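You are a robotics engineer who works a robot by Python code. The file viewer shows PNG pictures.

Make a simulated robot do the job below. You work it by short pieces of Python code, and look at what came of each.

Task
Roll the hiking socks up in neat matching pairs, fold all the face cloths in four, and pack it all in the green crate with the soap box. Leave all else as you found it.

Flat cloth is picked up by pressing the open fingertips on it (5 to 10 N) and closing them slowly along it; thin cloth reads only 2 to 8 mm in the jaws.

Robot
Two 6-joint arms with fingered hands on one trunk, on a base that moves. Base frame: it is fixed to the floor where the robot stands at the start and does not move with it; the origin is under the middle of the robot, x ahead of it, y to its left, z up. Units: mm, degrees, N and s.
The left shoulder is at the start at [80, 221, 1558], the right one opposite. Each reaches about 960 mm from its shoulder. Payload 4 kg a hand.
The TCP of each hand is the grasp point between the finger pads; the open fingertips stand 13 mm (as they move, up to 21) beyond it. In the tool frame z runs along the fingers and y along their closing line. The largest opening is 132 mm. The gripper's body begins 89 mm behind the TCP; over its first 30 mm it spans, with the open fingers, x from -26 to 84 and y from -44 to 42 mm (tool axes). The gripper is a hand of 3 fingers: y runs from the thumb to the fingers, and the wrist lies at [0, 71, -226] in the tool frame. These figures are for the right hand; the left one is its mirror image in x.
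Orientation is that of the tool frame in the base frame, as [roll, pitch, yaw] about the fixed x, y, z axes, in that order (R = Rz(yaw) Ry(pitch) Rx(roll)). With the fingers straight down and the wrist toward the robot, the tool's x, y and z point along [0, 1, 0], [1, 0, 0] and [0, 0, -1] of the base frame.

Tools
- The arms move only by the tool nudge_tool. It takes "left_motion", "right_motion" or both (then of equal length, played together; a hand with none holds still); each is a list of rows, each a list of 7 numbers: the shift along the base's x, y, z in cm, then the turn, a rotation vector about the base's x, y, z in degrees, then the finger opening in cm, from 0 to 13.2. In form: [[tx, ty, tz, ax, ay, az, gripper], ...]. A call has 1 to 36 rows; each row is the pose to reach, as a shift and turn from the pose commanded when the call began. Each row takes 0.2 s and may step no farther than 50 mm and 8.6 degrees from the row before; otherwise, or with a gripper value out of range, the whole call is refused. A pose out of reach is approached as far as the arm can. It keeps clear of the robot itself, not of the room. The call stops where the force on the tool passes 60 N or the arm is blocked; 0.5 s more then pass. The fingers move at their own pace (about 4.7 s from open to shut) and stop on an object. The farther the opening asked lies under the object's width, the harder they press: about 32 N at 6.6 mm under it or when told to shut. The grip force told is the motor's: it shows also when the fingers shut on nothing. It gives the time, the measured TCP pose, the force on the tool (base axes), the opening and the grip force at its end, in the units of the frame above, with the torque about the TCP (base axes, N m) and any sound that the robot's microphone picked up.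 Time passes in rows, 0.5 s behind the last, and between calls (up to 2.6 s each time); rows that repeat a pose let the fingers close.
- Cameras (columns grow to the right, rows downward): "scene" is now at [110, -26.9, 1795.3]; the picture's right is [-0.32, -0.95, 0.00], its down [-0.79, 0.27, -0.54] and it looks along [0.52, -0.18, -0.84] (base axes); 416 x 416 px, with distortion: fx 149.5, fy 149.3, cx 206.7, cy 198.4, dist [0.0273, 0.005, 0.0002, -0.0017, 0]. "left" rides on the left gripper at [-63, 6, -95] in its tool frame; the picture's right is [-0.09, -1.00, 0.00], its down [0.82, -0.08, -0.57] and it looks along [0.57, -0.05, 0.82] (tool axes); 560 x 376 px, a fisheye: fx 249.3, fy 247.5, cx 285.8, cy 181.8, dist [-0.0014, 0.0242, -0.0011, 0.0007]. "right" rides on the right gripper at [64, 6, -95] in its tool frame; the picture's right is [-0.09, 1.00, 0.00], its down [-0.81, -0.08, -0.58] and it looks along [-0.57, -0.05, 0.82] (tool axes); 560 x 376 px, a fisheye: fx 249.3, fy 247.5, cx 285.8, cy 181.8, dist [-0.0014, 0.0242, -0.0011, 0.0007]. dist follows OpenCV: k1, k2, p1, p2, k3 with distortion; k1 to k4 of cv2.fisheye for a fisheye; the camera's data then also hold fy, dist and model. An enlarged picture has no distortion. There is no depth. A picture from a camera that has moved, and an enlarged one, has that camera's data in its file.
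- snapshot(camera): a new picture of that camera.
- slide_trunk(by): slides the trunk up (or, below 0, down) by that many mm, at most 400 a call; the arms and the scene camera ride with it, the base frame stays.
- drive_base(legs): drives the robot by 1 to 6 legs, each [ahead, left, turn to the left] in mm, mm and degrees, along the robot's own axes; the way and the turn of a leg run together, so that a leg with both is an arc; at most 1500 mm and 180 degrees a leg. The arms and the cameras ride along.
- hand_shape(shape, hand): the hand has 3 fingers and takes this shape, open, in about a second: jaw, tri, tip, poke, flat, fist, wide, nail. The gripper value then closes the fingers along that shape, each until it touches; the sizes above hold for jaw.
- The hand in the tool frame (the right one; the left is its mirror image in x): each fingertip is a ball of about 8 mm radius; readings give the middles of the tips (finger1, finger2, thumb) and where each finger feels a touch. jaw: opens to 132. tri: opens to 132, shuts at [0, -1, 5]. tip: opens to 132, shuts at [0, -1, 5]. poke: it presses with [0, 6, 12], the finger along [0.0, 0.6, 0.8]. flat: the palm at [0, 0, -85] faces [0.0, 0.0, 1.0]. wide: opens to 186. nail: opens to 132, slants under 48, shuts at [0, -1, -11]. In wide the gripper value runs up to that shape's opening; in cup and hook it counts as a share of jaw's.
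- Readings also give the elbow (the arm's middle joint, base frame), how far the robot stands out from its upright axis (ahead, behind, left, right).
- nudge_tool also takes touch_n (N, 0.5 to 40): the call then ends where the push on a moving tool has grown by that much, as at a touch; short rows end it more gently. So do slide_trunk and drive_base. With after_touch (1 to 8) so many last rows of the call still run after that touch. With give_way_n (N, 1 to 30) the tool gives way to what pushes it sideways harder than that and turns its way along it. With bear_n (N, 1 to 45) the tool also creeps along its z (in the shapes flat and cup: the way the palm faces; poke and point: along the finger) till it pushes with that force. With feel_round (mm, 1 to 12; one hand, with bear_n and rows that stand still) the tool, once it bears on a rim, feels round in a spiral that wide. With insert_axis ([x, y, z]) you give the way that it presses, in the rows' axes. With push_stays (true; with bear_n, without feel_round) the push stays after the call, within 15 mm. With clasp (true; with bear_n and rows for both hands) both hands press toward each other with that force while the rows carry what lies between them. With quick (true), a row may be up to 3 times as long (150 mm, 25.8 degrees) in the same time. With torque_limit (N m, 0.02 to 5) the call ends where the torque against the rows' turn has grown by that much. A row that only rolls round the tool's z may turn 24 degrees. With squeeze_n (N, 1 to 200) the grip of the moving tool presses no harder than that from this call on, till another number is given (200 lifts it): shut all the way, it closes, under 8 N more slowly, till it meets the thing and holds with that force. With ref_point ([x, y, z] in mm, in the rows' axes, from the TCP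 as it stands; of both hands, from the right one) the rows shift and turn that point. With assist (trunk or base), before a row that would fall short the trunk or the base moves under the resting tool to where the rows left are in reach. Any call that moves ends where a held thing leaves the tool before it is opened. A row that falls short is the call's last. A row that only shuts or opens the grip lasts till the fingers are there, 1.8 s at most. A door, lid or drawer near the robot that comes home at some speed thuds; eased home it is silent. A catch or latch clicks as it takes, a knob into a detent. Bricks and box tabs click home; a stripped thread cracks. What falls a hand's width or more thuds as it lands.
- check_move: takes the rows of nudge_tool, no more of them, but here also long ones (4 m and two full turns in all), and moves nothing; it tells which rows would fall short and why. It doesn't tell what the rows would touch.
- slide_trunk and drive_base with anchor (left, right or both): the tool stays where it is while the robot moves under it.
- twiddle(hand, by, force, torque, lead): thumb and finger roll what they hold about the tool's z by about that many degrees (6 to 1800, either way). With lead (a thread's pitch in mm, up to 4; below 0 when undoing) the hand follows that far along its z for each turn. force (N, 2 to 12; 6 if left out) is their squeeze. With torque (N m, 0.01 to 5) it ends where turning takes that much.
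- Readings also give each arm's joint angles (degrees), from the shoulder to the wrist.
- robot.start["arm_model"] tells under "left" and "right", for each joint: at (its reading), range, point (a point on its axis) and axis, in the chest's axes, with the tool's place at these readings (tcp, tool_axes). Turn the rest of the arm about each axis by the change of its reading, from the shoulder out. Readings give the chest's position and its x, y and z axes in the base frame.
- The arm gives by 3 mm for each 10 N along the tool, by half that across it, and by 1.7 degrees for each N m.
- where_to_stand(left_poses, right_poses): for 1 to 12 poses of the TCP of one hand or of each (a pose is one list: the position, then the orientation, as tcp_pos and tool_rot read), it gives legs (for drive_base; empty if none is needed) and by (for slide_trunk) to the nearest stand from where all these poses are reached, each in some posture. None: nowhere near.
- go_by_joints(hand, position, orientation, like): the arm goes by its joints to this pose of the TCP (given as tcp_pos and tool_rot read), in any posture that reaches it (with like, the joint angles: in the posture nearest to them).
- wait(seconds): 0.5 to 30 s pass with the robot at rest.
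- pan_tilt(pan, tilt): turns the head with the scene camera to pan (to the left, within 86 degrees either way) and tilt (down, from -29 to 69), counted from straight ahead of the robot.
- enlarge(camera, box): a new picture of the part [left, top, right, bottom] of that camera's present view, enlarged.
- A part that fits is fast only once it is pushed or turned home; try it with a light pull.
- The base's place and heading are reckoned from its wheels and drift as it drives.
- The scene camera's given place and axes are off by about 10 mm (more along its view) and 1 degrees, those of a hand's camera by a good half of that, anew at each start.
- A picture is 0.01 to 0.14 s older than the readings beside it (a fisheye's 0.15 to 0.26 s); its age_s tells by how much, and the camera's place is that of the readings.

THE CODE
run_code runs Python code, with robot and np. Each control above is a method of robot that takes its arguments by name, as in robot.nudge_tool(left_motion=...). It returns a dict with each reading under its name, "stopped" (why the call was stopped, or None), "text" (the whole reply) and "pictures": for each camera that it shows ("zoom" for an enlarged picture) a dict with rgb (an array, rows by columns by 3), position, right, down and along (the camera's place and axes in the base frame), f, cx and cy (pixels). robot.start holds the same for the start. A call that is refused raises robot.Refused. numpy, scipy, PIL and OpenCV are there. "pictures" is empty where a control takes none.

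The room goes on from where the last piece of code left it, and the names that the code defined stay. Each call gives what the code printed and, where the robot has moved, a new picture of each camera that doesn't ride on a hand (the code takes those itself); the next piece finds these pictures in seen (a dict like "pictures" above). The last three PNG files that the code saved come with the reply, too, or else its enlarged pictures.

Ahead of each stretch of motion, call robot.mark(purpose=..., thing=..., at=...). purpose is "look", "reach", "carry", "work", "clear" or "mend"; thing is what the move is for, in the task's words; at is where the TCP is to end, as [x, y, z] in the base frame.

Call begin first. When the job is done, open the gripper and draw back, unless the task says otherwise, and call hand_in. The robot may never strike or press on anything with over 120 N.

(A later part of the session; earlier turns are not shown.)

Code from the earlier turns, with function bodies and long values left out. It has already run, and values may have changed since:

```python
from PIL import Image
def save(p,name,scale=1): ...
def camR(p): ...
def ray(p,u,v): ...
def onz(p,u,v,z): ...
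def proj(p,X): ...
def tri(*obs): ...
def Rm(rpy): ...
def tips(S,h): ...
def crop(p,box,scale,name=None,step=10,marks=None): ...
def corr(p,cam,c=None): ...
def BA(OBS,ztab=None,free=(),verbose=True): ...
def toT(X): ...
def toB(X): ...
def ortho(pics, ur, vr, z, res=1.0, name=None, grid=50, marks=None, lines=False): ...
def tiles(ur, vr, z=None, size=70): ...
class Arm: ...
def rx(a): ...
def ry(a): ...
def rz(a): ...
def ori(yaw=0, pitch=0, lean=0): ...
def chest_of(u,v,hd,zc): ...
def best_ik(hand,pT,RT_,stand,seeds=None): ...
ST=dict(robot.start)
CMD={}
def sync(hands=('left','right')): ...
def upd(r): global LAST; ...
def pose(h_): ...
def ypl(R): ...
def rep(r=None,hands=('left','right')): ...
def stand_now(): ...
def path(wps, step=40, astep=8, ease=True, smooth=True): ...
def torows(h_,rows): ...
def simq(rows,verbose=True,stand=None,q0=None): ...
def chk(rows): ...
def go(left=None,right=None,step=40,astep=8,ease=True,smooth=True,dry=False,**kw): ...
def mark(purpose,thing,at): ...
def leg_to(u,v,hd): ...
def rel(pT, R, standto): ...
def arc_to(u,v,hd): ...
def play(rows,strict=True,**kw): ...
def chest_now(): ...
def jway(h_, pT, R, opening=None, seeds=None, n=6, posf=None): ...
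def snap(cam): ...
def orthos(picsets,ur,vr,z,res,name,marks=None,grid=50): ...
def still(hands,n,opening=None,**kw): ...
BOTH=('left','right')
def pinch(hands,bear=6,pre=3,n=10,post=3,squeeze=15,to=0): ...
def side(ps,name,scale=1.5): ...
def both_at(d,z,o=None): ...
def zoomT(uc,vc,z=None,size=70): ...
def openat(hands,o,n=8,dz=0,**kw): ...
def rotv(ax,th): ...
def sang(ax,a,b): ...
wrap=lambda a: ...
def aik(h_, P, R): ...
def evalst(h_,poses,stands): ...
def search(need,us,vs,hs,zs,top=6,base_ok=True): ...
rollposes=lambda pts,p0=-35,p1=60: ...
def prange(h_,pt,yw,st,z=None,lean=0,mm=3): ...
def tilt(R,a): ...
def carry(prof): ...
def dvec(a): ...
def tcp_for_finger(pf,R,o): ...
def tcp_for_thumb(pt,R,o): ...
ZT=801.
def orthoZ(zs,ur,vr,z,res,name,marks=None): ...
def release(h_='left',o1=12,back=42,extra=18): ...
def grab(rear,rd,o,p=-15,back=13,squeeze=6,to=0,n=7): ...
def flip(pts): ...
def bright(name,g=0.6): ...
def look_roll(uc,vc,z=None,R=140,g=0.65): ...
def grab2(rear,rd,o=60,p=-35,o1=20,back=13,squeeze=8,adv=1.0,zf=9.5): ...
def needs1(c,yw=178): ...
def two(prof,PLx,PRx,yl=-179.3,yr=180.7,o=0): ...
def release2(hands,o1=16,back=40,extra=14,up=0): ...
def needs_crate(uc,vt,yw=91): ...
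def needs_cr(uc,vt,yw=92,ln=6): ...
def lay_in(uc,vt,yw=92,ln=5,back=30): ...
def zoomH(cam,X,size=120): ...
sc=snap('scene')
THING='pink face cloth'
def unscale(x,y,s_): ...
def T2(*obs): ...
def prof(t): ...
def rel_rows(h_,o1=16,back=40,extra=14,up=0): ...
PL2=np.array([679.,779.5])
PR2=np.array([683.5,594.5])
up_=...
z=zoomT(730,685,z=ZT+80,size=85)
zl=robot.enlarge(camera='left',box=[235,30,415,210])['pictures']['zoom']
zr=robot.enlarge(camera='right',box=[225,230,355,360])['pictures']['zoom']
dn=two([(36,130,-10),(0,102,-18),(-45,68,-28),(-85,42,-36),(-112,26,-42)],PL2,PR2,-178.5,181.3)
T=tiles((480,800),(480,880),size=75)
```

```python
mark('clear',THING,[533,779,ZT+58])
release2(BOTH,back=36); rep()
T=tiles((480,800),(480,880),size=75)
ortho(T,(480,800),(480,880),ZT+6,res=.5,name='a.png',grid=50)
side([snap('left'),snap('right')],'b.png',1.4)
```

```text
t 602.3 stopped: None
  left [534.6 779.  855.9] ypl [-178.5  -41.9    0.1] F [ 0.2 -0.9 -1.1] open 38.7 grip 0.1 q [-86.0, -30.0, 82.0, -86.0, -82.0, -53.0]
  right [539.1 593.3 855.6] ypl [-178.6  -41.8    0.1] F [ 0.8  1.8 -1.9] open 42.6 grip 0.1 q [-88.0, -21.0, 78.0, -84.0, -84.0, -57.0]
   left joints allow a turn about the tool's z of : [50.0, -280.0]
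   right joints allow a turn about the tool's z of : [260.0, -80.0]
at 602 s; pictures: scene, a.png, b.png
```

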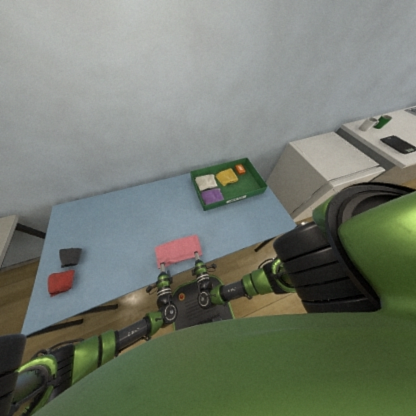

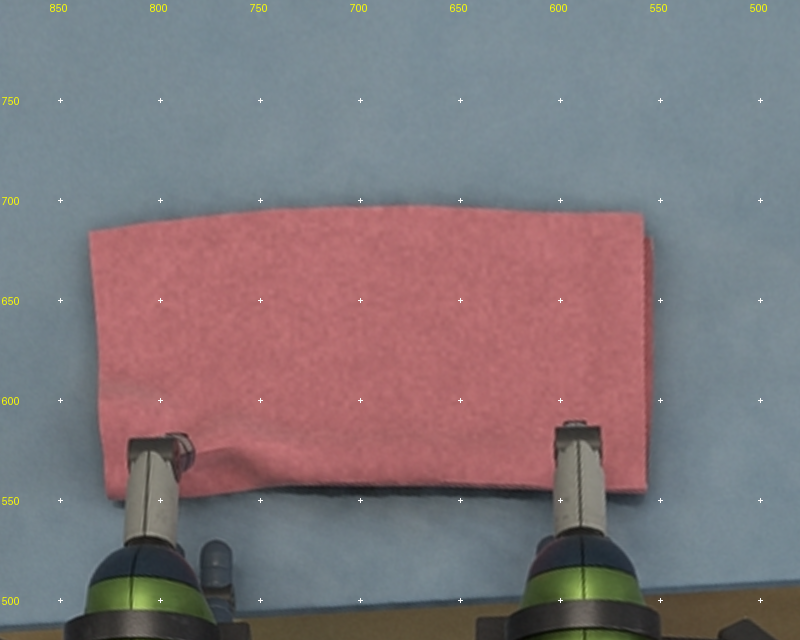

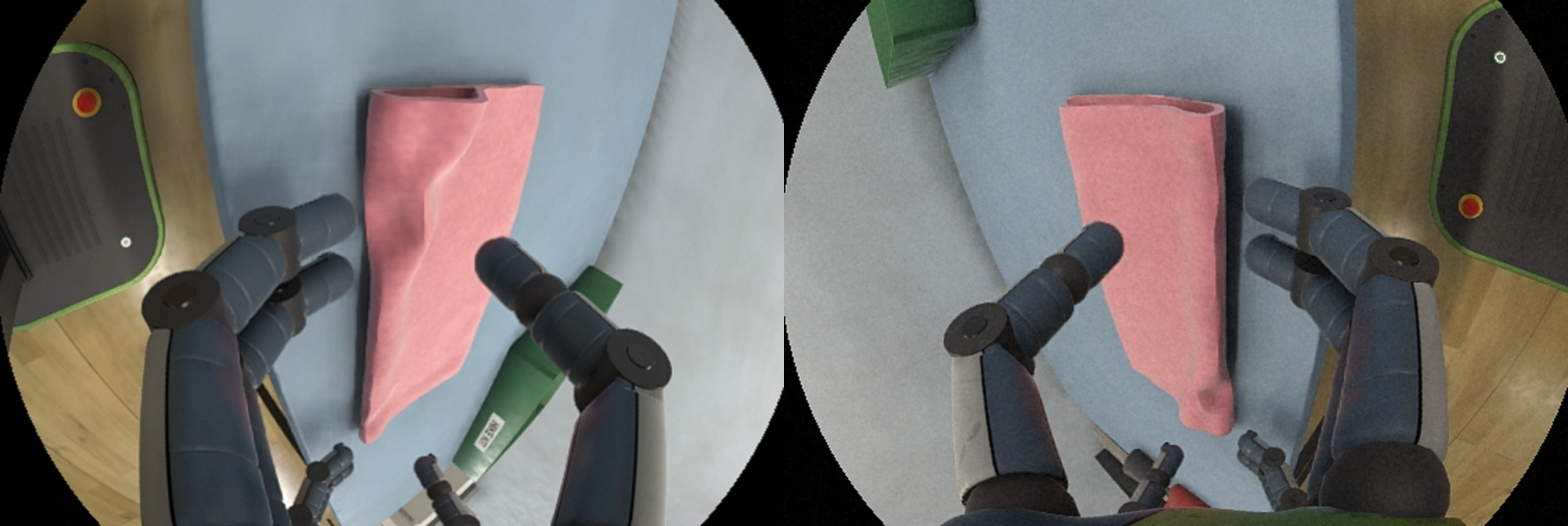

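```python
vc=691.; uc0=615.
WR=jway('right',[uc0,vc,ZT+62],ori(90.5,0),56,n=6,posf=lambda t:t**1.3)
WR=[(w[0]+[0,0,28*np.sin(np.pi*(i+1)/len(WR))],w[1],w[2]) for i,w in enumerate(WR)]+[([uc0,vc,ZT+24],ori(90.5,0),56)]
WL=[([550,820,ZT+85],ori(-174,-37),41),([570,vc+175,ZT+115],ori(-166,-29),41),([600,vc+230,ZT+170],ori(-152,-17),41),([630,vc+280,ZT+220],ori(-137,-5),41)]
WL+= [WL[-1]]*(len(WR)-len(WL))
rows=go(left=WL,right=WR,step=36,dry=True)
mark('reach',THING,[uc0,vc,ZT+24])
go(left=WL,right=WR,step=36); rep()
p0_=snap('right')
mark('work',THING,[uc0,vc,ZT+16])
pinch(['right'],bear=7,pre=4,n=9,post=1,squeeze=15); CMD['right'][2]=0; rep(hands=['right'])
side([p0_,snap('right')],'b.png',1.4)
```

```text
left 16 margins [27, 32, 29, 28, 27, 28, 30, 26, 24, 23, 23, 23, 23, 23, 23, 23] end q [   8.  -20.  124.  -25.  -66. -144.] max dq 20
right 16 margins [22, 24, 26, 23, 21, 18, 16, 14, 12, 10, 9, 7, 7, 7, 11, 15] end q [ -48.   15.   54.  -25. -100.  -38.] max dq 7
every row is in reach
left fingertips at the last pose, as now bent (base frame): [[854.0, 746.0, 1011.0], [865.0, 724.0, 1011.0], [911.0, 760.0, 1017.0]]
right fingertips at the last pose, as now bent (base frame): [[785.0, 514.0, 817.0], [808.0, 507.0, 817.0], [780.0, 453.0, 818.0]]
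t 606.7 stopped: None
  left [ 630.1  971.3 1018.2] ypl [-137.1   -5.1   -0.1] F [ 1.1 -0.9 -0.3] open 39.9 grip 0.1 q [8.0, -21.0, 124.0, -25.0, -65.0, -144.0]
  right [614.7 691.5 822.1] ypl [90.6  0.3  0.2] F [ 1.  -0.5  0.8] open 55.5 grip 0.1 q [-48.0, 14.0, 54.0, -25.0, -100.0, -38.0]
   left joints allow a turn about the tool's z of : [20.0, -70.0]
   right joints allow a turn about the tool's z of : [220.0, -120.0]
t 611.8 stopped: None
  right [615.4 691.6 817.4] ypl [90.5  0.3  0.2] F [0.1 0.9 6.9] open 15.9 grip 14.9 q [-48.0, 15.0, 53.0, -25.0, -99.0, -38.0]
   left_mean force : [1.0, -1.0, -0.55]
   right_mean force : [0.71, -0.15, 5.79]
   right joints allow a turn about the tool's z of : [220.0, -130.0]
at 612 s; pictures: scene, b.png
```

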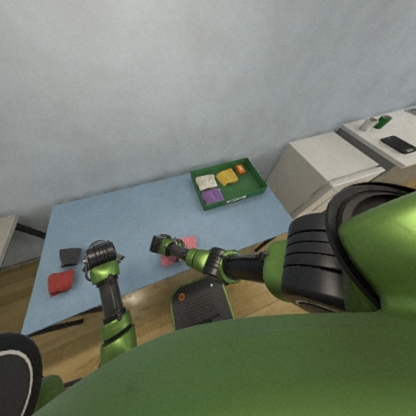

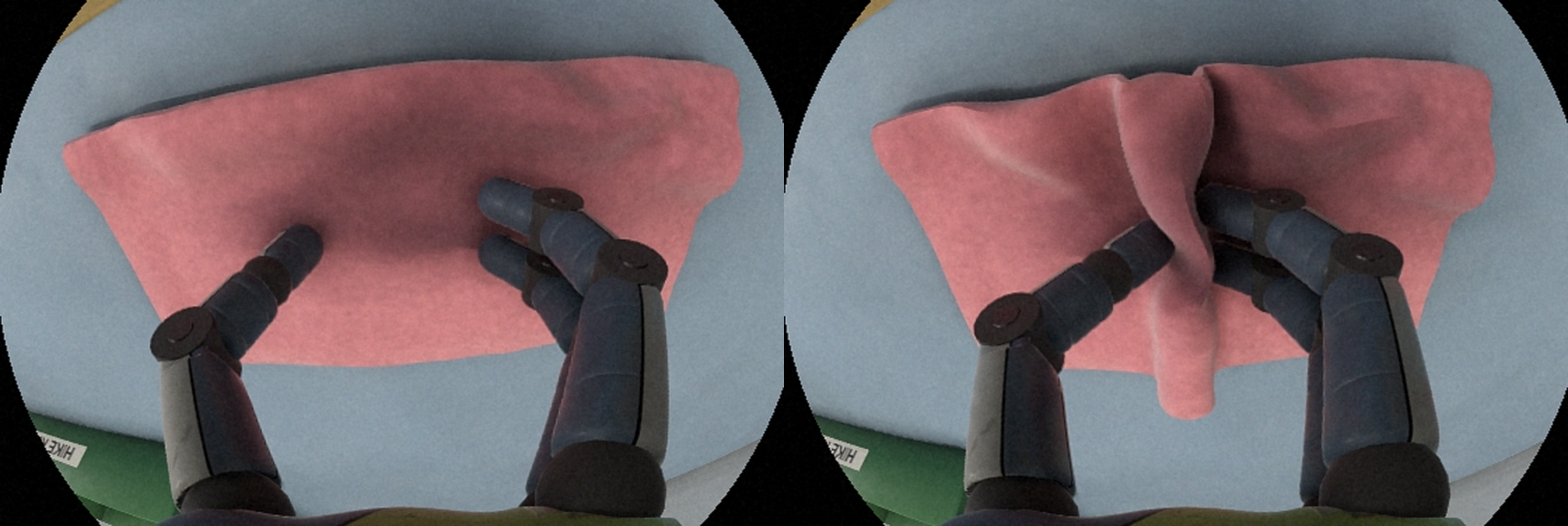

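```python
W=[([616,691,ZT+50],ori(90.5,3),0),([622,688,ZT+110],ori(90.5,12),0),([652,680,ZT+170],ori(91,24),0),([712,670,ZT+220],ori(91,34),0),([781,660,ZT+250],ori(91.5,40),0)]
rows=go(right=W,step=30,dry=True)
mark('work',THING,[781,660,ZT+250])
go(right=W,step=30); rep(hands=['right'])
side([snap('left'),snap('right')],'b.png',1.4)
z=zoomT(781,661,z=ZT+180,size=70); save(z,'a.png',1.4)
```

```text
right 12 margins [14, 10, 8, 7, 7, 7, 7, 7, 7, 7, 8, 9] end q [ -16.   15.   91.    0. -106.  -74.] max dq 11
every row is in reach
right fingertips at the last pose, as now bent (base frame): [[929.0, 419.0, 1054.0], [953.0, 412.0, 1054.0], [936.0, 396.0, 1040.0]]
t 614.9 stopped: None
  right [ 780.4  659.5 1049. ] ypl [91.6 39.5  0. ] F [ 0.8 -0.6 -0.8] open 13.8 grip 14.9 q [-16.0, 15.0, 92.0, -0.0, -107.0, -74.0]
   right joints allow a turn about the tool's z of : [10.0, -90.0]
at 615 s; pictures: scene, b.png, a.png
```

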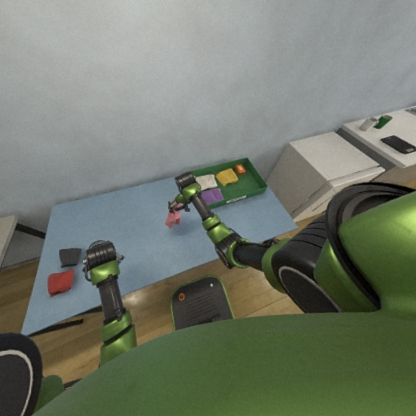

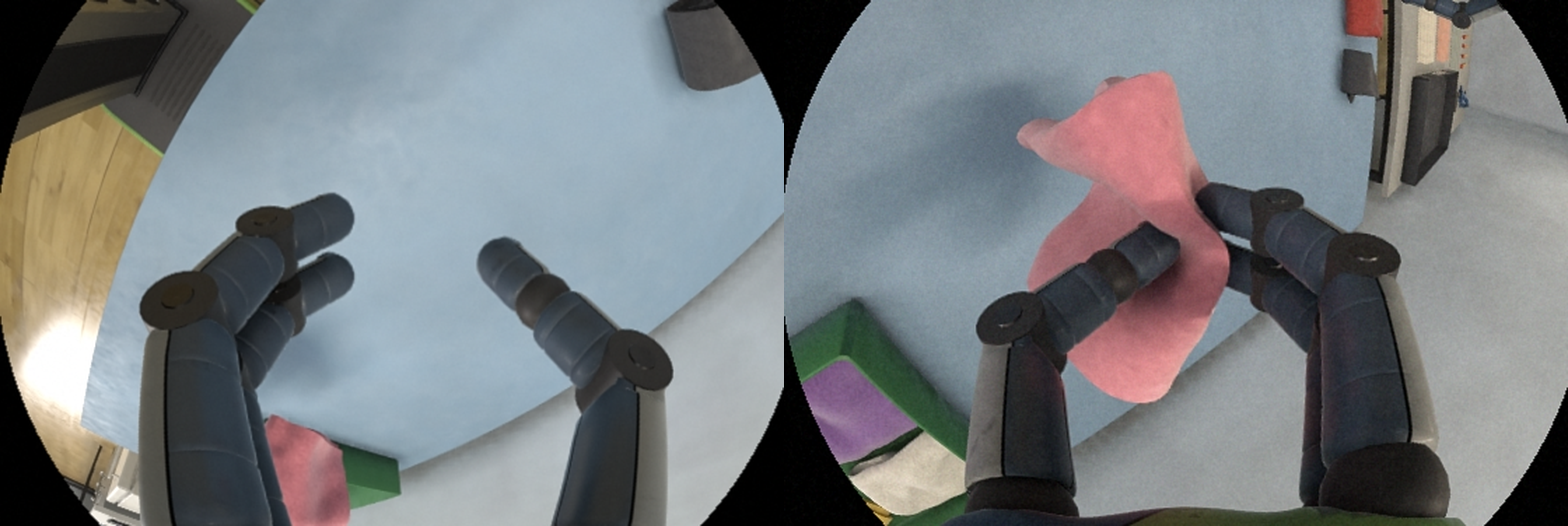

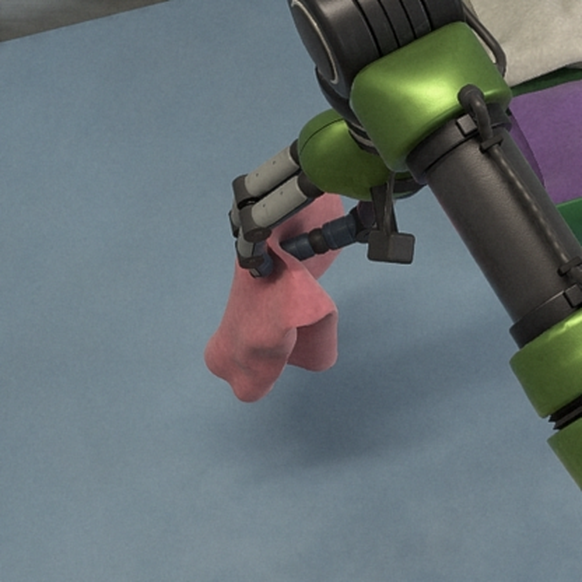

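```python
mark('carry',THING,[946,215,ZT+250])
lg=arc_to(416,190,1.5); print(lg)
r=upd(robot.drive_base(legs=[lg])); sync(); CMD['right'][2]=0; print(r['stopped'],stand_now()); rep()
T=tiles((820,1230),(-100,520),size=70)
ortho(T,(820,1230),(-100,520),ZT+4,res=.6,name='a.png',grid=50)
side([snap('left'),snap('right')],'b.png',1.4)
ortho([corr(snap('left'),'left')],(800,1230),(-100,520),ZT+88,res=.6,name='c.png',grid=50);
```

```text
[158.18279110420602, -460.0325821209009, 0.027282510325571607]
None (np.float64(415.4487496226593), np.float64(202.7087971375906), np.float64(1.8727174896744287), 1560.6)
t 619.2 stopped: None
  left [ 794.1  530.5 1018.4] ypl [-136.9   -5.1   -0.1] F [ 0.4 -0.4 -0.6] open 39.9 grip 0.1 q [8.0, -21.0, 124.0, -25.0, -65.0, -144.0]
  right [ 946.5  219.5 1048.5] ypl [91.9 39.7 -0.3] F [ 0.7 -0.7 -0.9] open 13.8 grip 15.1 q [-16.0, 14.0, 92.0, -0.0, -106.0, -74.0]
at 620 s; pictures: scene, a.png, b.png, c.png
```

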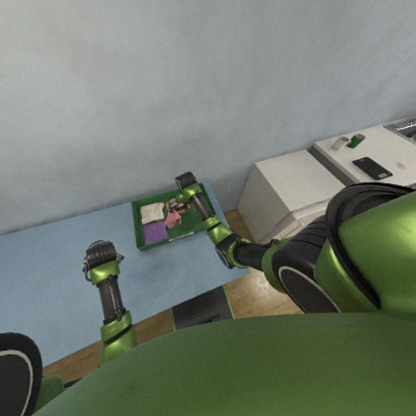

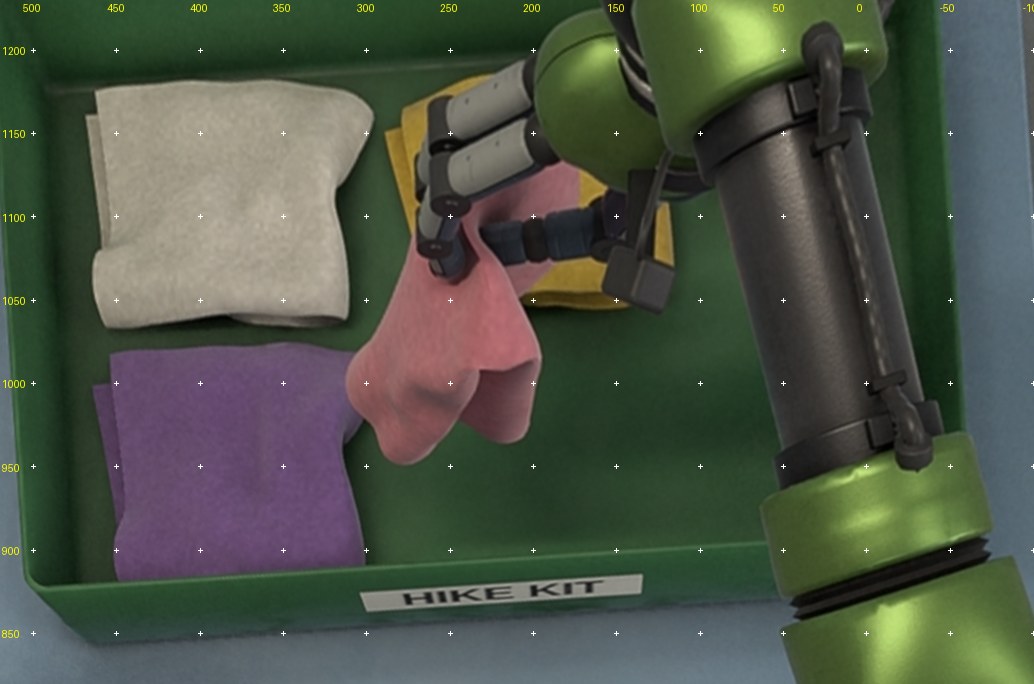

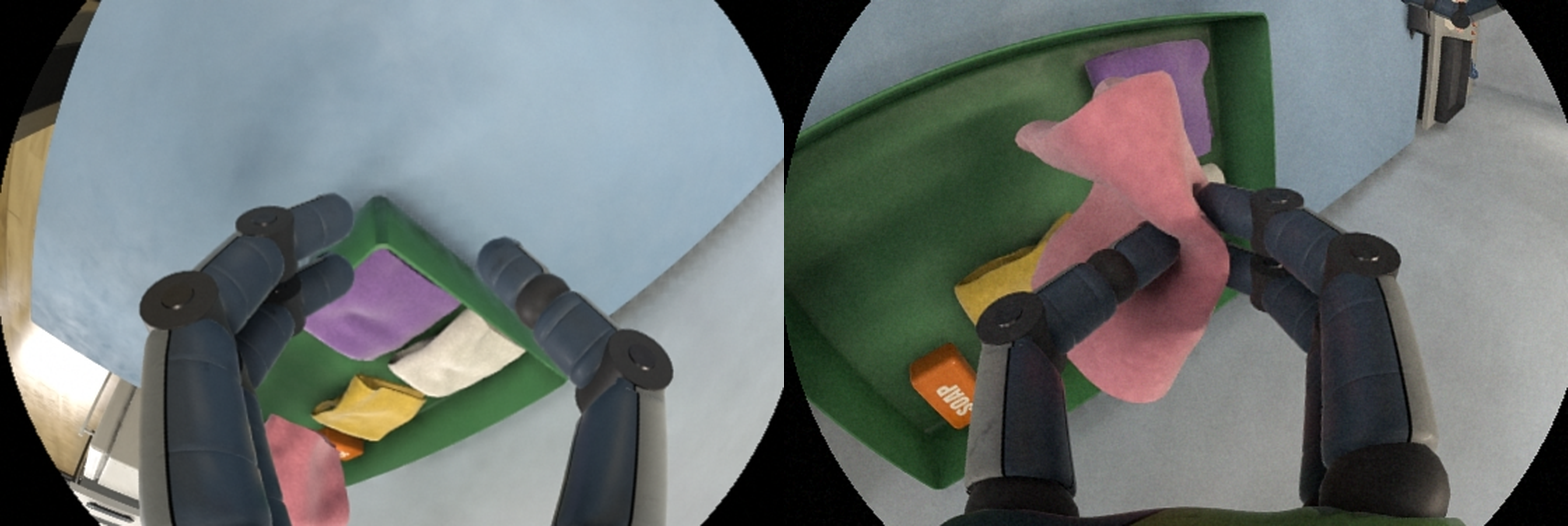

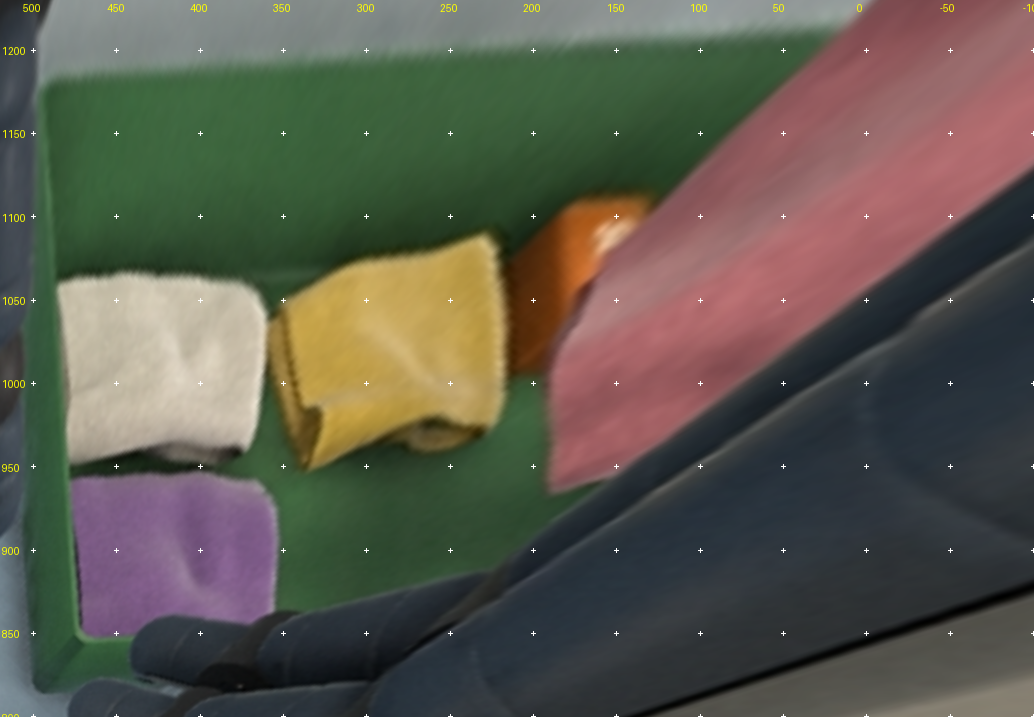

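```python
uc,vt=945,224
need=[([uc,vt,ZT+170],ori(93,43,3)),([uc+3,vt-107,ZT+58],ori(93,47,5)),([uc+4,vt-70,ZT+34],ori(93,47,5)),([uc+4,vt-118,ZT+72],ori(93,47,5))]
print(np.round(evalst('right',need,[stand_now()])[1].ravel(),1))
mark('carry',THING,[uc+3,vt-107,ZT+58])
zz=lay_in(uc,vt,yw=93)
```

```text
[21.4 21.3  9.1 26. ]
t 623.0 stopped: None
  right [948.1 116.1 858.7] ypl [92.9 47.2  4.9] F [ 0.6 -0.7  0. ] open 13.8 grip 15.3 q [-0.0, 20.0, 49.0, 7.0, -73.0, -97.0]
   right joints allow a turn about the tool's z of : [30.0, -60.0]
at 623 s; pictures: scene, b.png, a.png
```

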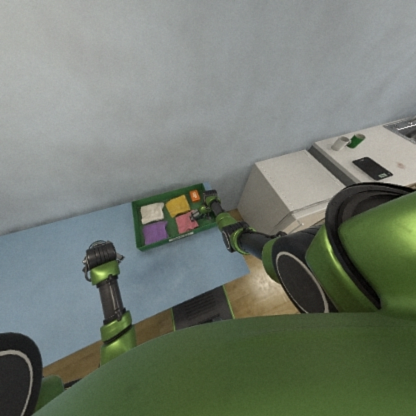

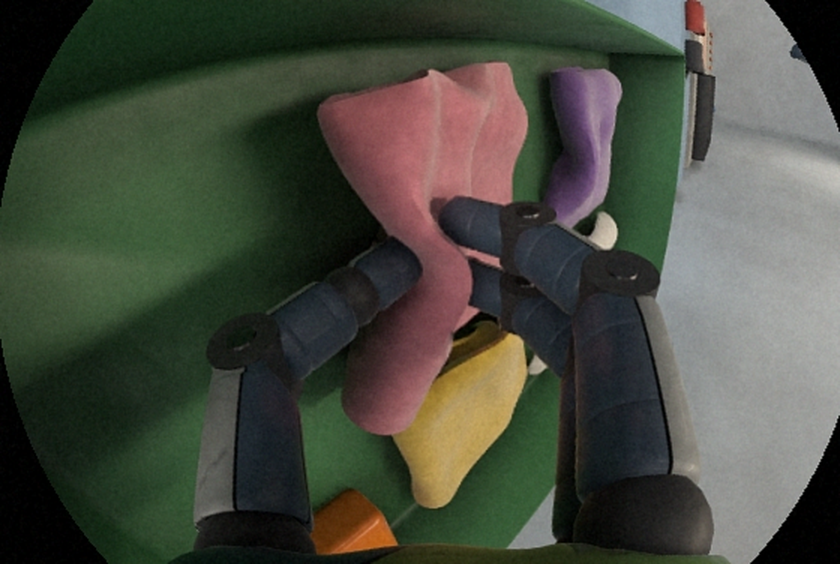

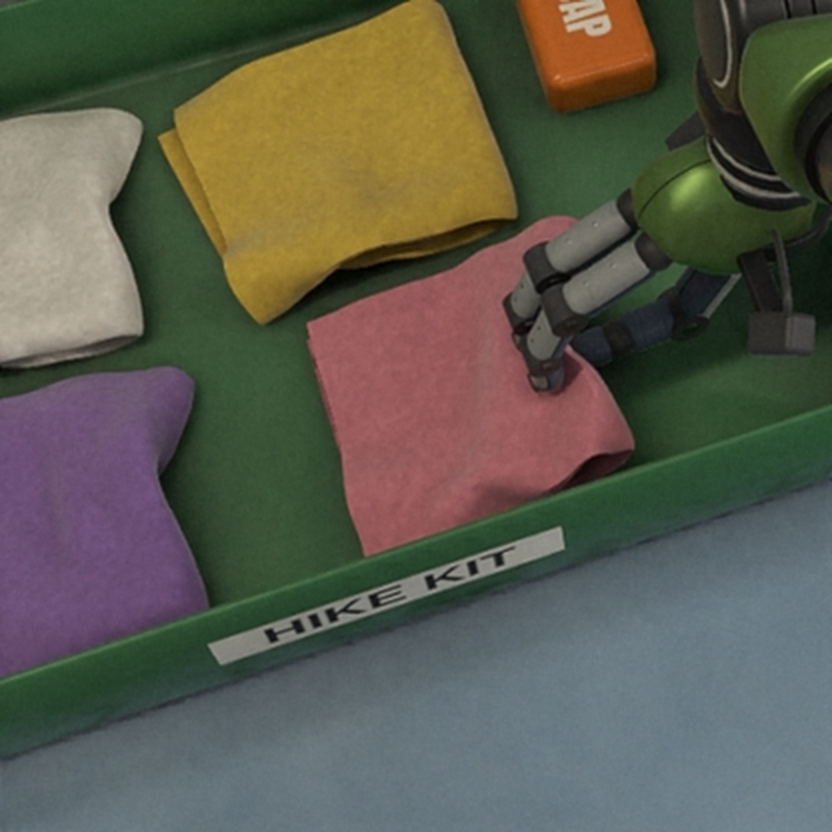

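```python
mark('carry',THING,[uc,vt-63,ZT+34])
go(right=[([uc+1,vt-86,ZT+44],ori(93,47,5),0),([uc,vt-63,ZT+34],ori(93,47,5),0)],step=14); rep(hands=['right'])
mark('clear',THING,[uc+3,vt-110,ZT+75])
release2(['right'],o1=16,back=48,up=10); rep(hands=['right'])
zz=zoomT(980,200,z=ZT+20,size=66); save(zz,'a.png',1.6)
side([snap('right')],'b.png',1.4)
```

```text
t 624.5 stopped: None
  right [945.9 159.6 836.3] ypl [93.1 47.2  4.7] F [ 0.6 -2.5  4.9] open 13.5 grip 14.5 q [-6.0, 24.0, 38.0, 8.0, -66.0, -93.0]
   right joints allow a turn about the tool's z of : [10.0, -60.0]
t 626.4 stopped: None
  right [952.7 117.2 877.5] ypl [92.9 47.1  4.9] F [ 0.6 -0.2 -0.1] open 43.5 grip 0.1 q [-0.0, 19.0, 54.0, 7.0, -77.0, -96.0]
   right joints allow a turn about the tool's z of : [40.0, -60.0]
at 626 s; pictures: scene, a.png, b.png
```

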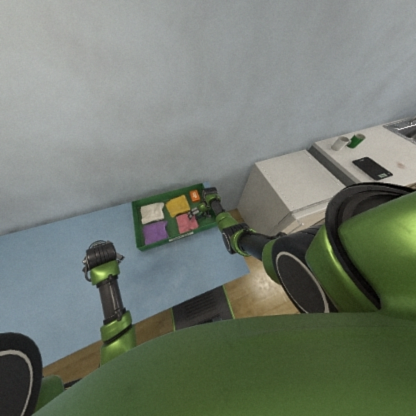

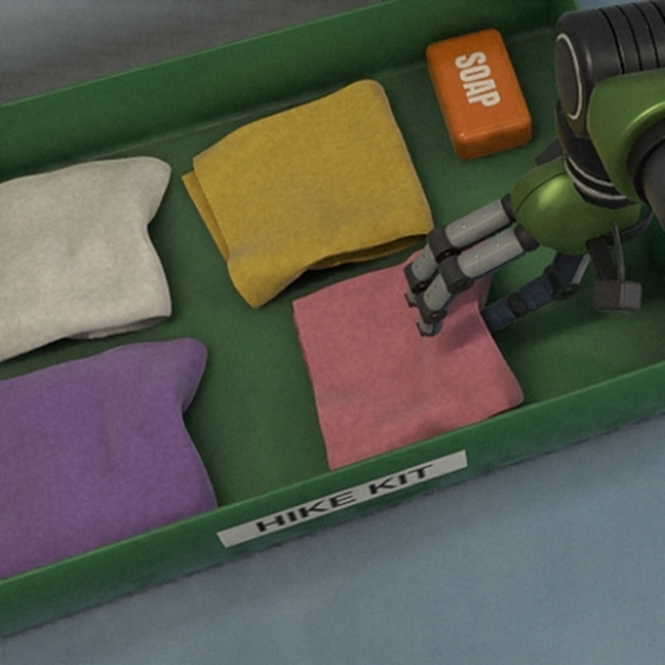

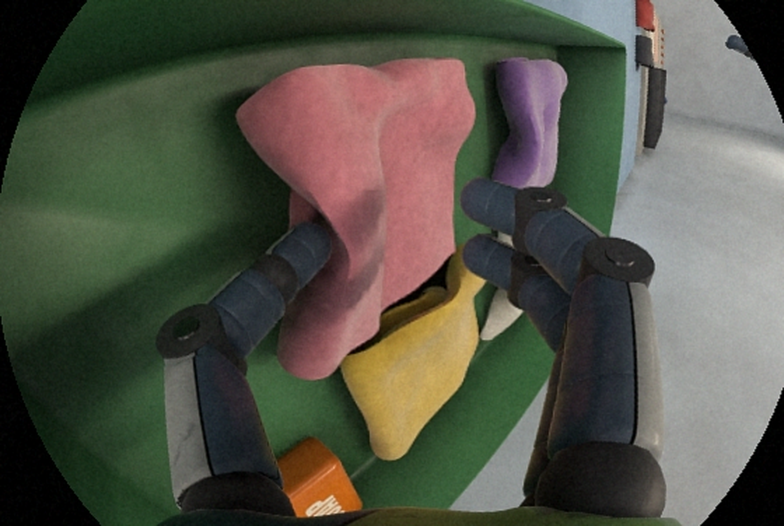

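```python
zr=robot.enlarge(camera='right',box=[140,30,390,280])['pictures']['zoom']; save(zr,'a.png',1.7)
zz=zoomT(950,150,z=ZT+30,size=34); save(zz,'b.png',2)
print({k:v for k,v in ST.items() if k.startswith('right') and ('tip' in k or 'finger' in k or 'touch' in k)})
R_=CMD['right'][1]; print(np.round(CMD['right'][0]+R_@[0,-30,4]-[0,0,ZT]), np.round(CMD['right'][0]+R_@[0,-60,-40]-[0,0,ZT]))
```

```text
{'right_fingertips': [[12.2, 29.0, 5.7], [-11.9, 30.5, 5.6], [0.3, -32.5, 4.0]], 'right_touch': [[11.1, 30.2, 5.0], [-11.8, 30.6, 4.1], [0.4, -29.8, 3.0]]}
[954. 100.  52.] [960.  48.  60.]
at 626 s; pictures: a.png, b.png
```

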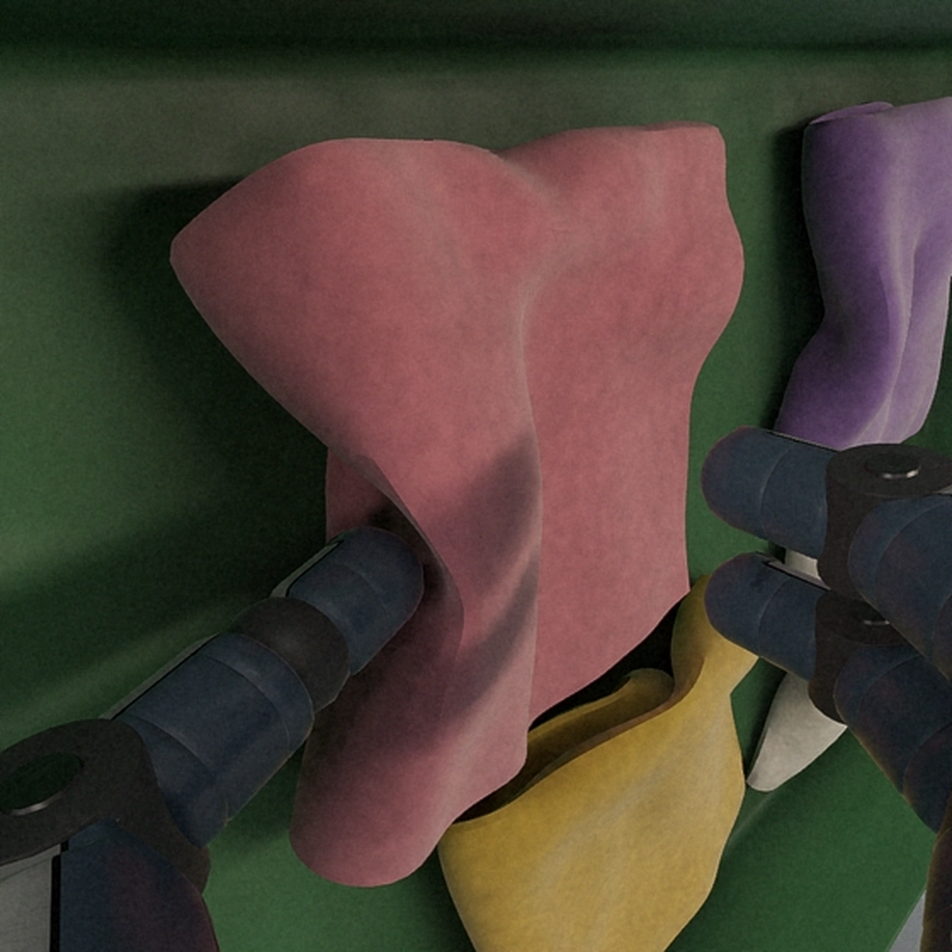

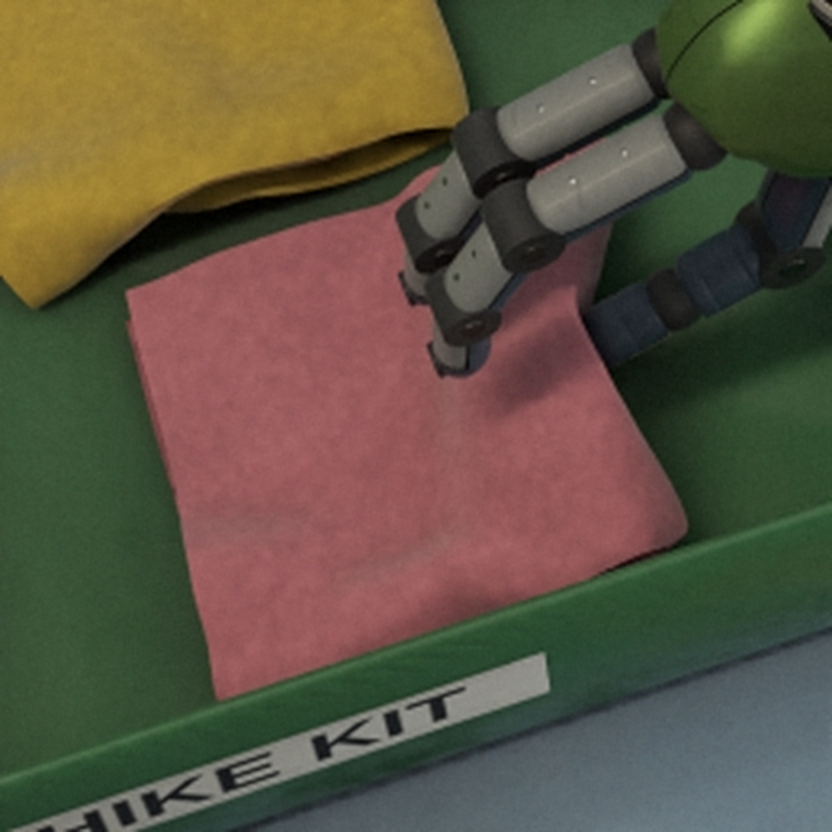

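```python
def via_thumb(tp,R_,o_): return (np.array(tp,float)+[0,0,ZT]-R_@np.array([0,-(o_/2+9.5),4.]),R_,o_)
W=[via_thumb([954,88,38],ori(93,41,5),44),via_thumb([955,70,30],ori(93,33,5),44),via_thumb([955,62,30],ori(93,28,5),44)]
for w in W: print(np.round(w[0]-[0,0,ZT]),'body',np.round(w[0]+w[1]@[0,-44,-89]-[0,0,ZT]),np.round(w[0]+w[1]@[0,-44,-119]-[0,0,ZT]),'knuckle',np.round(w[0]+w[1]@[0,-68,-42]-[0,0,ZT]),'fingers',np.round(w[0]+w[1]@[0,30,5]-[0,0,ZT]))
rows=go(right=W,step=12,astep=5,dry=True)
mark('clear',THING,W[-1][0])
go(right=W,step=12,astep=5); rep(hands=['right'])
zz=zoomT(980,160,z=ZT+20,size=60); save(zz,'a.png',1.6)
side([snap('right')],'b.png',1.4)
```

```text
[953. 109.  62.] body [966.  18. 100.] [969.  -1. 122.] knuckle [961.  31.  49.] fingers [951. 135.  78.]
[954.  94.  50.] body [966.  10. 101.] [970.  -7. 126.] knuckle [962.  15.  49.] fingers [952. 122.  63.]
[954.  88.  48.] body [966.   8. 106.] [969.  -6. 132.] knuckle [962.   9.  53.] fingers [952. 117.  58.]
right 6 margins [39, 40, 40, 40, 39, 38] end q [ -5.  21.  51. -12. -77. -85.] max dq 4
every row is in reach
right fingertips at the last pose, as now bent (base frame): [[932.0, -164.0, 859.0], [956.0, -167.0, 858.0], [931.0, -219.0, 831.0]]
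t 628.7 stopped: None
  right [953.9  87.1 849.6] ypl [92.9 28.2  5. ] F [ 0.5 -0.7  0. ] open 42.6 grip 0.0 q [-5.0, 20.0, 53.0, -12.0, -78.0, -85.0]
   right joints allow a turn about the tool's z of : [40.0, -70.0]
at 629 s; pictures: scene, a.png, b.png
```

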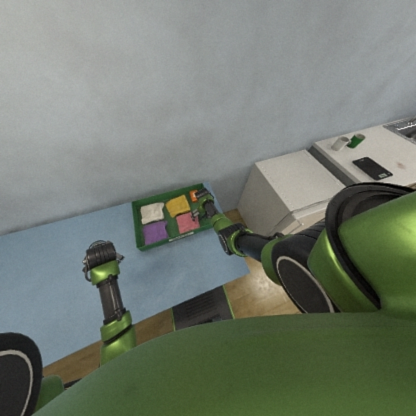

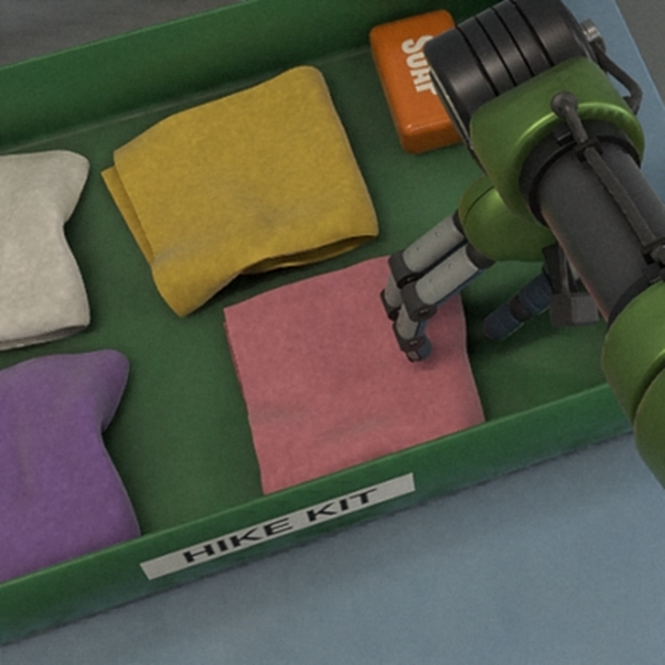

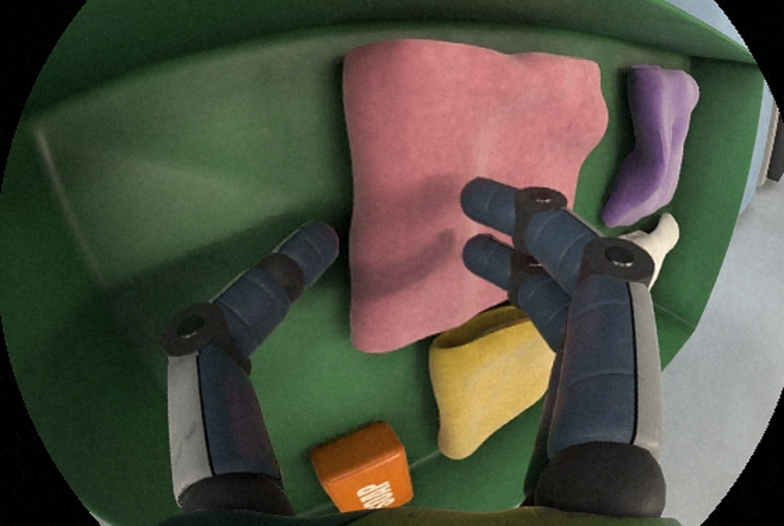

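```python
W=[via_thumb([950,68,16],ori(93,30,5),46),via_thumb([948,124,15.5],ori(93,30,5),46)]
mark('carry',THING,W[-1][0])
go(right=W,step=12); rep(hands=['right'])
zz=zoomT(980,160,z=ZT+20,size=60); save(zz,'a.png',1.6)
side([snap('right')],'b.png',1.4)
```

```text
t 630.5 stopped: None
  right [946.1 148.7 836.7] ypl [92.9 30.   4.9] F [ 0.4 -0.9  0. ] open 44.4 grip 0.0 q [-12.0, 22.0, 47.0, -10.0, -75.0, -79.0]
   right joints allow a turn about the tool's z of : [30.0, -80.0]
at 630 s; pictures: scene, a.png, b.png
```

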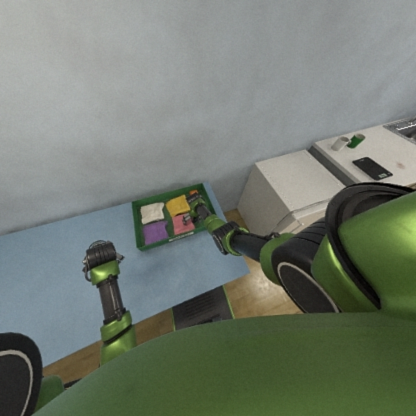

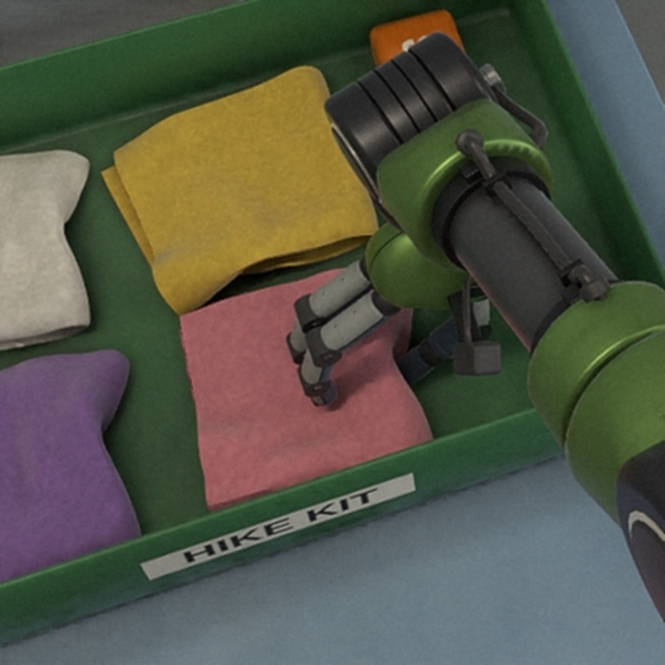

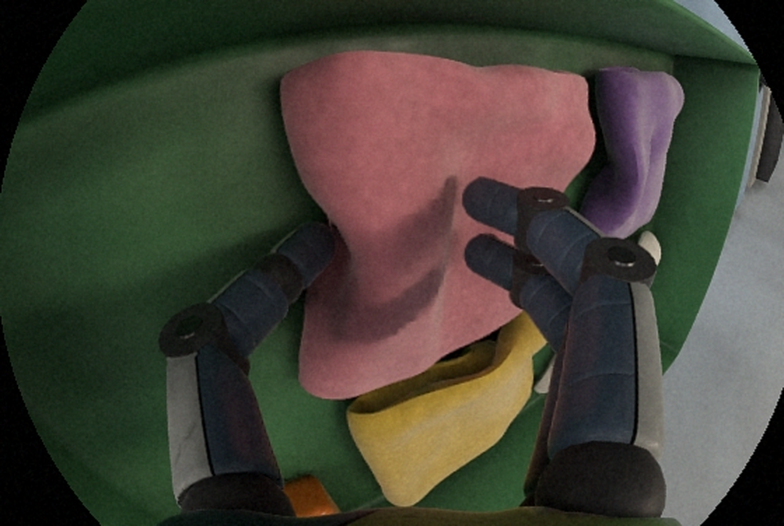

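```python
red=np.array([665,1335,ZT+16.]); dark=np.array([795,1315,ZT+16.])
def nd(h_,P_,yw,ln,pp=0): return [(P_,ori(yw,pp,ln)),(P_+[0,0,50],ori(yw,pp+5,ln))]
print('L dark, R red'); search({'left':nd('left',dark,-87,0),'right':nd('right',red,93,0)},[130,160,190,240,300,360],[1050,1130,1200,1260,1320,1380],[-10,0,10,20,30,40],[1440,1480,1520,1560],top=6)
print('L red, R dark'); search({'left':nd('left',red,-87,0),'right':nd('right',dark,93,0)},[130,160,190,240,300,360],[1050,1130,1200,1260,1320,1380],[-10,0,10,20,30,40],[1440,1480,1520,1560],top=6)
mid=np.array([1040,45,ZT+22.]); fr=np.array([925,42,ZT+22.])
def nd2(P_,yw): return [(P_,ori(yw,0,0)),(P_+[0,0,60],ori(yw,5,0)),(P_+[0,0,130],ori(yw,20,0))]
print('place L mid, R front'); search({'left':nd2(mid,-87),'right':nd2(fr,93)},[380,420,460,495],[170,200,240],[-30,-20,-10,0,10],[1440,1480,1520,1560],top=6)
print('place R mid, L front'); search({'left':nd2(fr,-87),'right':nd2(mid,93)},[380,420,460,495],[170,200,240],[-30,-20,-10,0,10],[1440,1480,1520,1560],top=6)
```

```text
L dark, R red
[ 160. 1320.  -10. 1440.] 2.0
[ 190. 1200.    0. 1440.] 2.0
[ 190. 1260.    0. 1440.] 0.1
[ 160. 1260.  -10. 1440.] -0.6
[ 190. 1130.   10. 1440.] -1.2
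[ 360. 1130.    0. 1480.] -2.9
L red, R dark
[ 190. 1260.   20. 1480.] 11.9
[ 300. 1130.   40. 1560.] 11.0
[ 240. 1200.   30. 1520.] 10.7
[ 160. 1260.   20. 1440.] 9.1
[ 190. 1200.   30. 1480.] 9.1
[ 240. 1130.   40. 1520.] 9.1
place L mid, R front
[ 495.  240.  -20. 1440.] -6.4
[ 495.  200.  -10. 1440.] -18.3
[ 460.  240.  -20. 1440.] -29.0
[ 495.  240.  -20. 1480.] -31.6
[ 495.  170.    0. 1440.] -33.9
[ 460.  200.  -10. 1440.] -39.7
place R mid, L front
[ 495.  200.  -10. 1520.] -0.6
[ 460.  170.    0. 1480.] -3.2
[ 495.  200.    0. 1480.] -3.8
[ 460.  200.  -10. 1480.] -4.5
[ 420.  170.    0. 1440.] -4.7
[ 495.  170.    0. 1480.] -4.7
at 630 s; pictures: none, as the robot has not moved
```

```python
q=corr(sc,'scene')
print('leg foot',np.round(toT(onz(q,82,319,0))),'corner',np.round(toT(onz(q,21,333,ZT))))
Image.fromarray(np.asarray(sc['rgb']).astype(np.uint8)[230:380,0:260]).resize((1300,750),Image.LANCZOS).save('a.png')
print('base front',[np.round(toT(onz(q,x_,y_,z_))) for x_,y_ in ((180,285),(200,277),(218,278),(171,300),(228,298)) for z_ in (250,)])
def search2(need,us,vs,hs,zs,leg=(512,1420),top=8,am=380):
    G=np.array(np.meshgrid(us,vs,hs,zs)).reshape(4,-1).T.astype(float)
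    d=np.array(leg)-G[:,:2]; th=np.radians(G[:,2]); a_=d[:,0]*np.cos(th)+d[:,1]*np.sin(th); l_=-d[:,0]*np.sin(th)+d[:,1]*np.cos(th)
    ok=(a_>am)|(np.abs(l_)>300); G=G[ok]; a_=a_[ok]; l_=l_[ok]
    m=np.min([evalst(h_,ps,G)[1].min(0) for h_,ps in need.items()],axis=0)
    for k in np.argsort(-m)[:top]: print(G[k],round(m[k],1),round(a_[k]),round(l_[k]))
for ln in (8,14):
    print('lean',ln); search2({'left':nd('left',red,-87,ln),'right':nd('right',dark,93,-ln)},[120,160,200,240,280],[1080,1130,1180,1230,1280],[0,10,20,30,40],[1440,1480,1520,1560],top=6)
mid=np.array([1032,42,ZT+22.])
for ln in (8,14):
    print('place'); search({'left':[(mid,ori(-177,0,ln)),(mid+[0,0,60],ori(-177,0,ln)),(mid+[-50,0,140],ori(-177,0,ln))],'right':[(fr,ori(93,0,-ln)),(fr+[0,0,60],ori(93,3,-ln)),(fr+[0,0,130],ori(93,15,-ln))]},[380,420,460,495],[170,200,240],[-20,-10,0],[1440,1480,1520,1560],top=6)
```

```text
leg foot [ 508. 1683.    0.] corner [ 475. 1449.  801.]
base front [array([481., 778., 250.]), array([490., 593., 250.]), array([436., 438., 250.]), array([397., 870., 250.]), array([271., 404., 250.])]
lean 8
[ 120. 1280.   20. 1440.] 11.6 416 -3
[ 160. 1230.   20. 1440.] 11.5 396 58
[ 240. 1130.   40. 1520.] 11.0 395 47
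[ 200. 1180.   30. 1480.] 10.5 390 52
[ 160. 1180.   30. 1480.] 9.6 425 32
[ 160. 1230.   30. 1440.] 8.8 400 -11
lean 14
[ 120. 1280.   20. 1440.] 17.8 416 -3
[ 160. 1180.   30. 1480.] 16.4 425 32
[ 160. 1230.   30. 1480.] 15.6 400 -11
[ 120. 1180.   30. 1440.] 14.8 459 12
[ 200. 1180.   30. 1520.] 14.0 390 52
[ 160. 1230.   20. 1440.] 13.6 396 58
place
[ 460.  240.  -20. 1520.] 19.3
[ 495.  240.  -20. 1520.] 18.0
[ 460.  200.  -10. 1520.] 15.8
[ 420.  240.  -20. 1480.] 15.6
[ 495.  200.  -10. 1520.] 14.7
[ 495.  240.  -10. 1520.] 14.6
place
[ 460.  240.  -20. 1520.] 23.6
[ 495.  240.  -20. 1520.] 22.7
[ 460.  200.  -10. 1520.] 20.2
[ 495.  240.  -10. 1520.] 20.1
[ 495.  240.  -20. 1560.] 19.5
[ 420.  240.  -20. 1480.] 19.5
at 630 s; pictures: a.png
```

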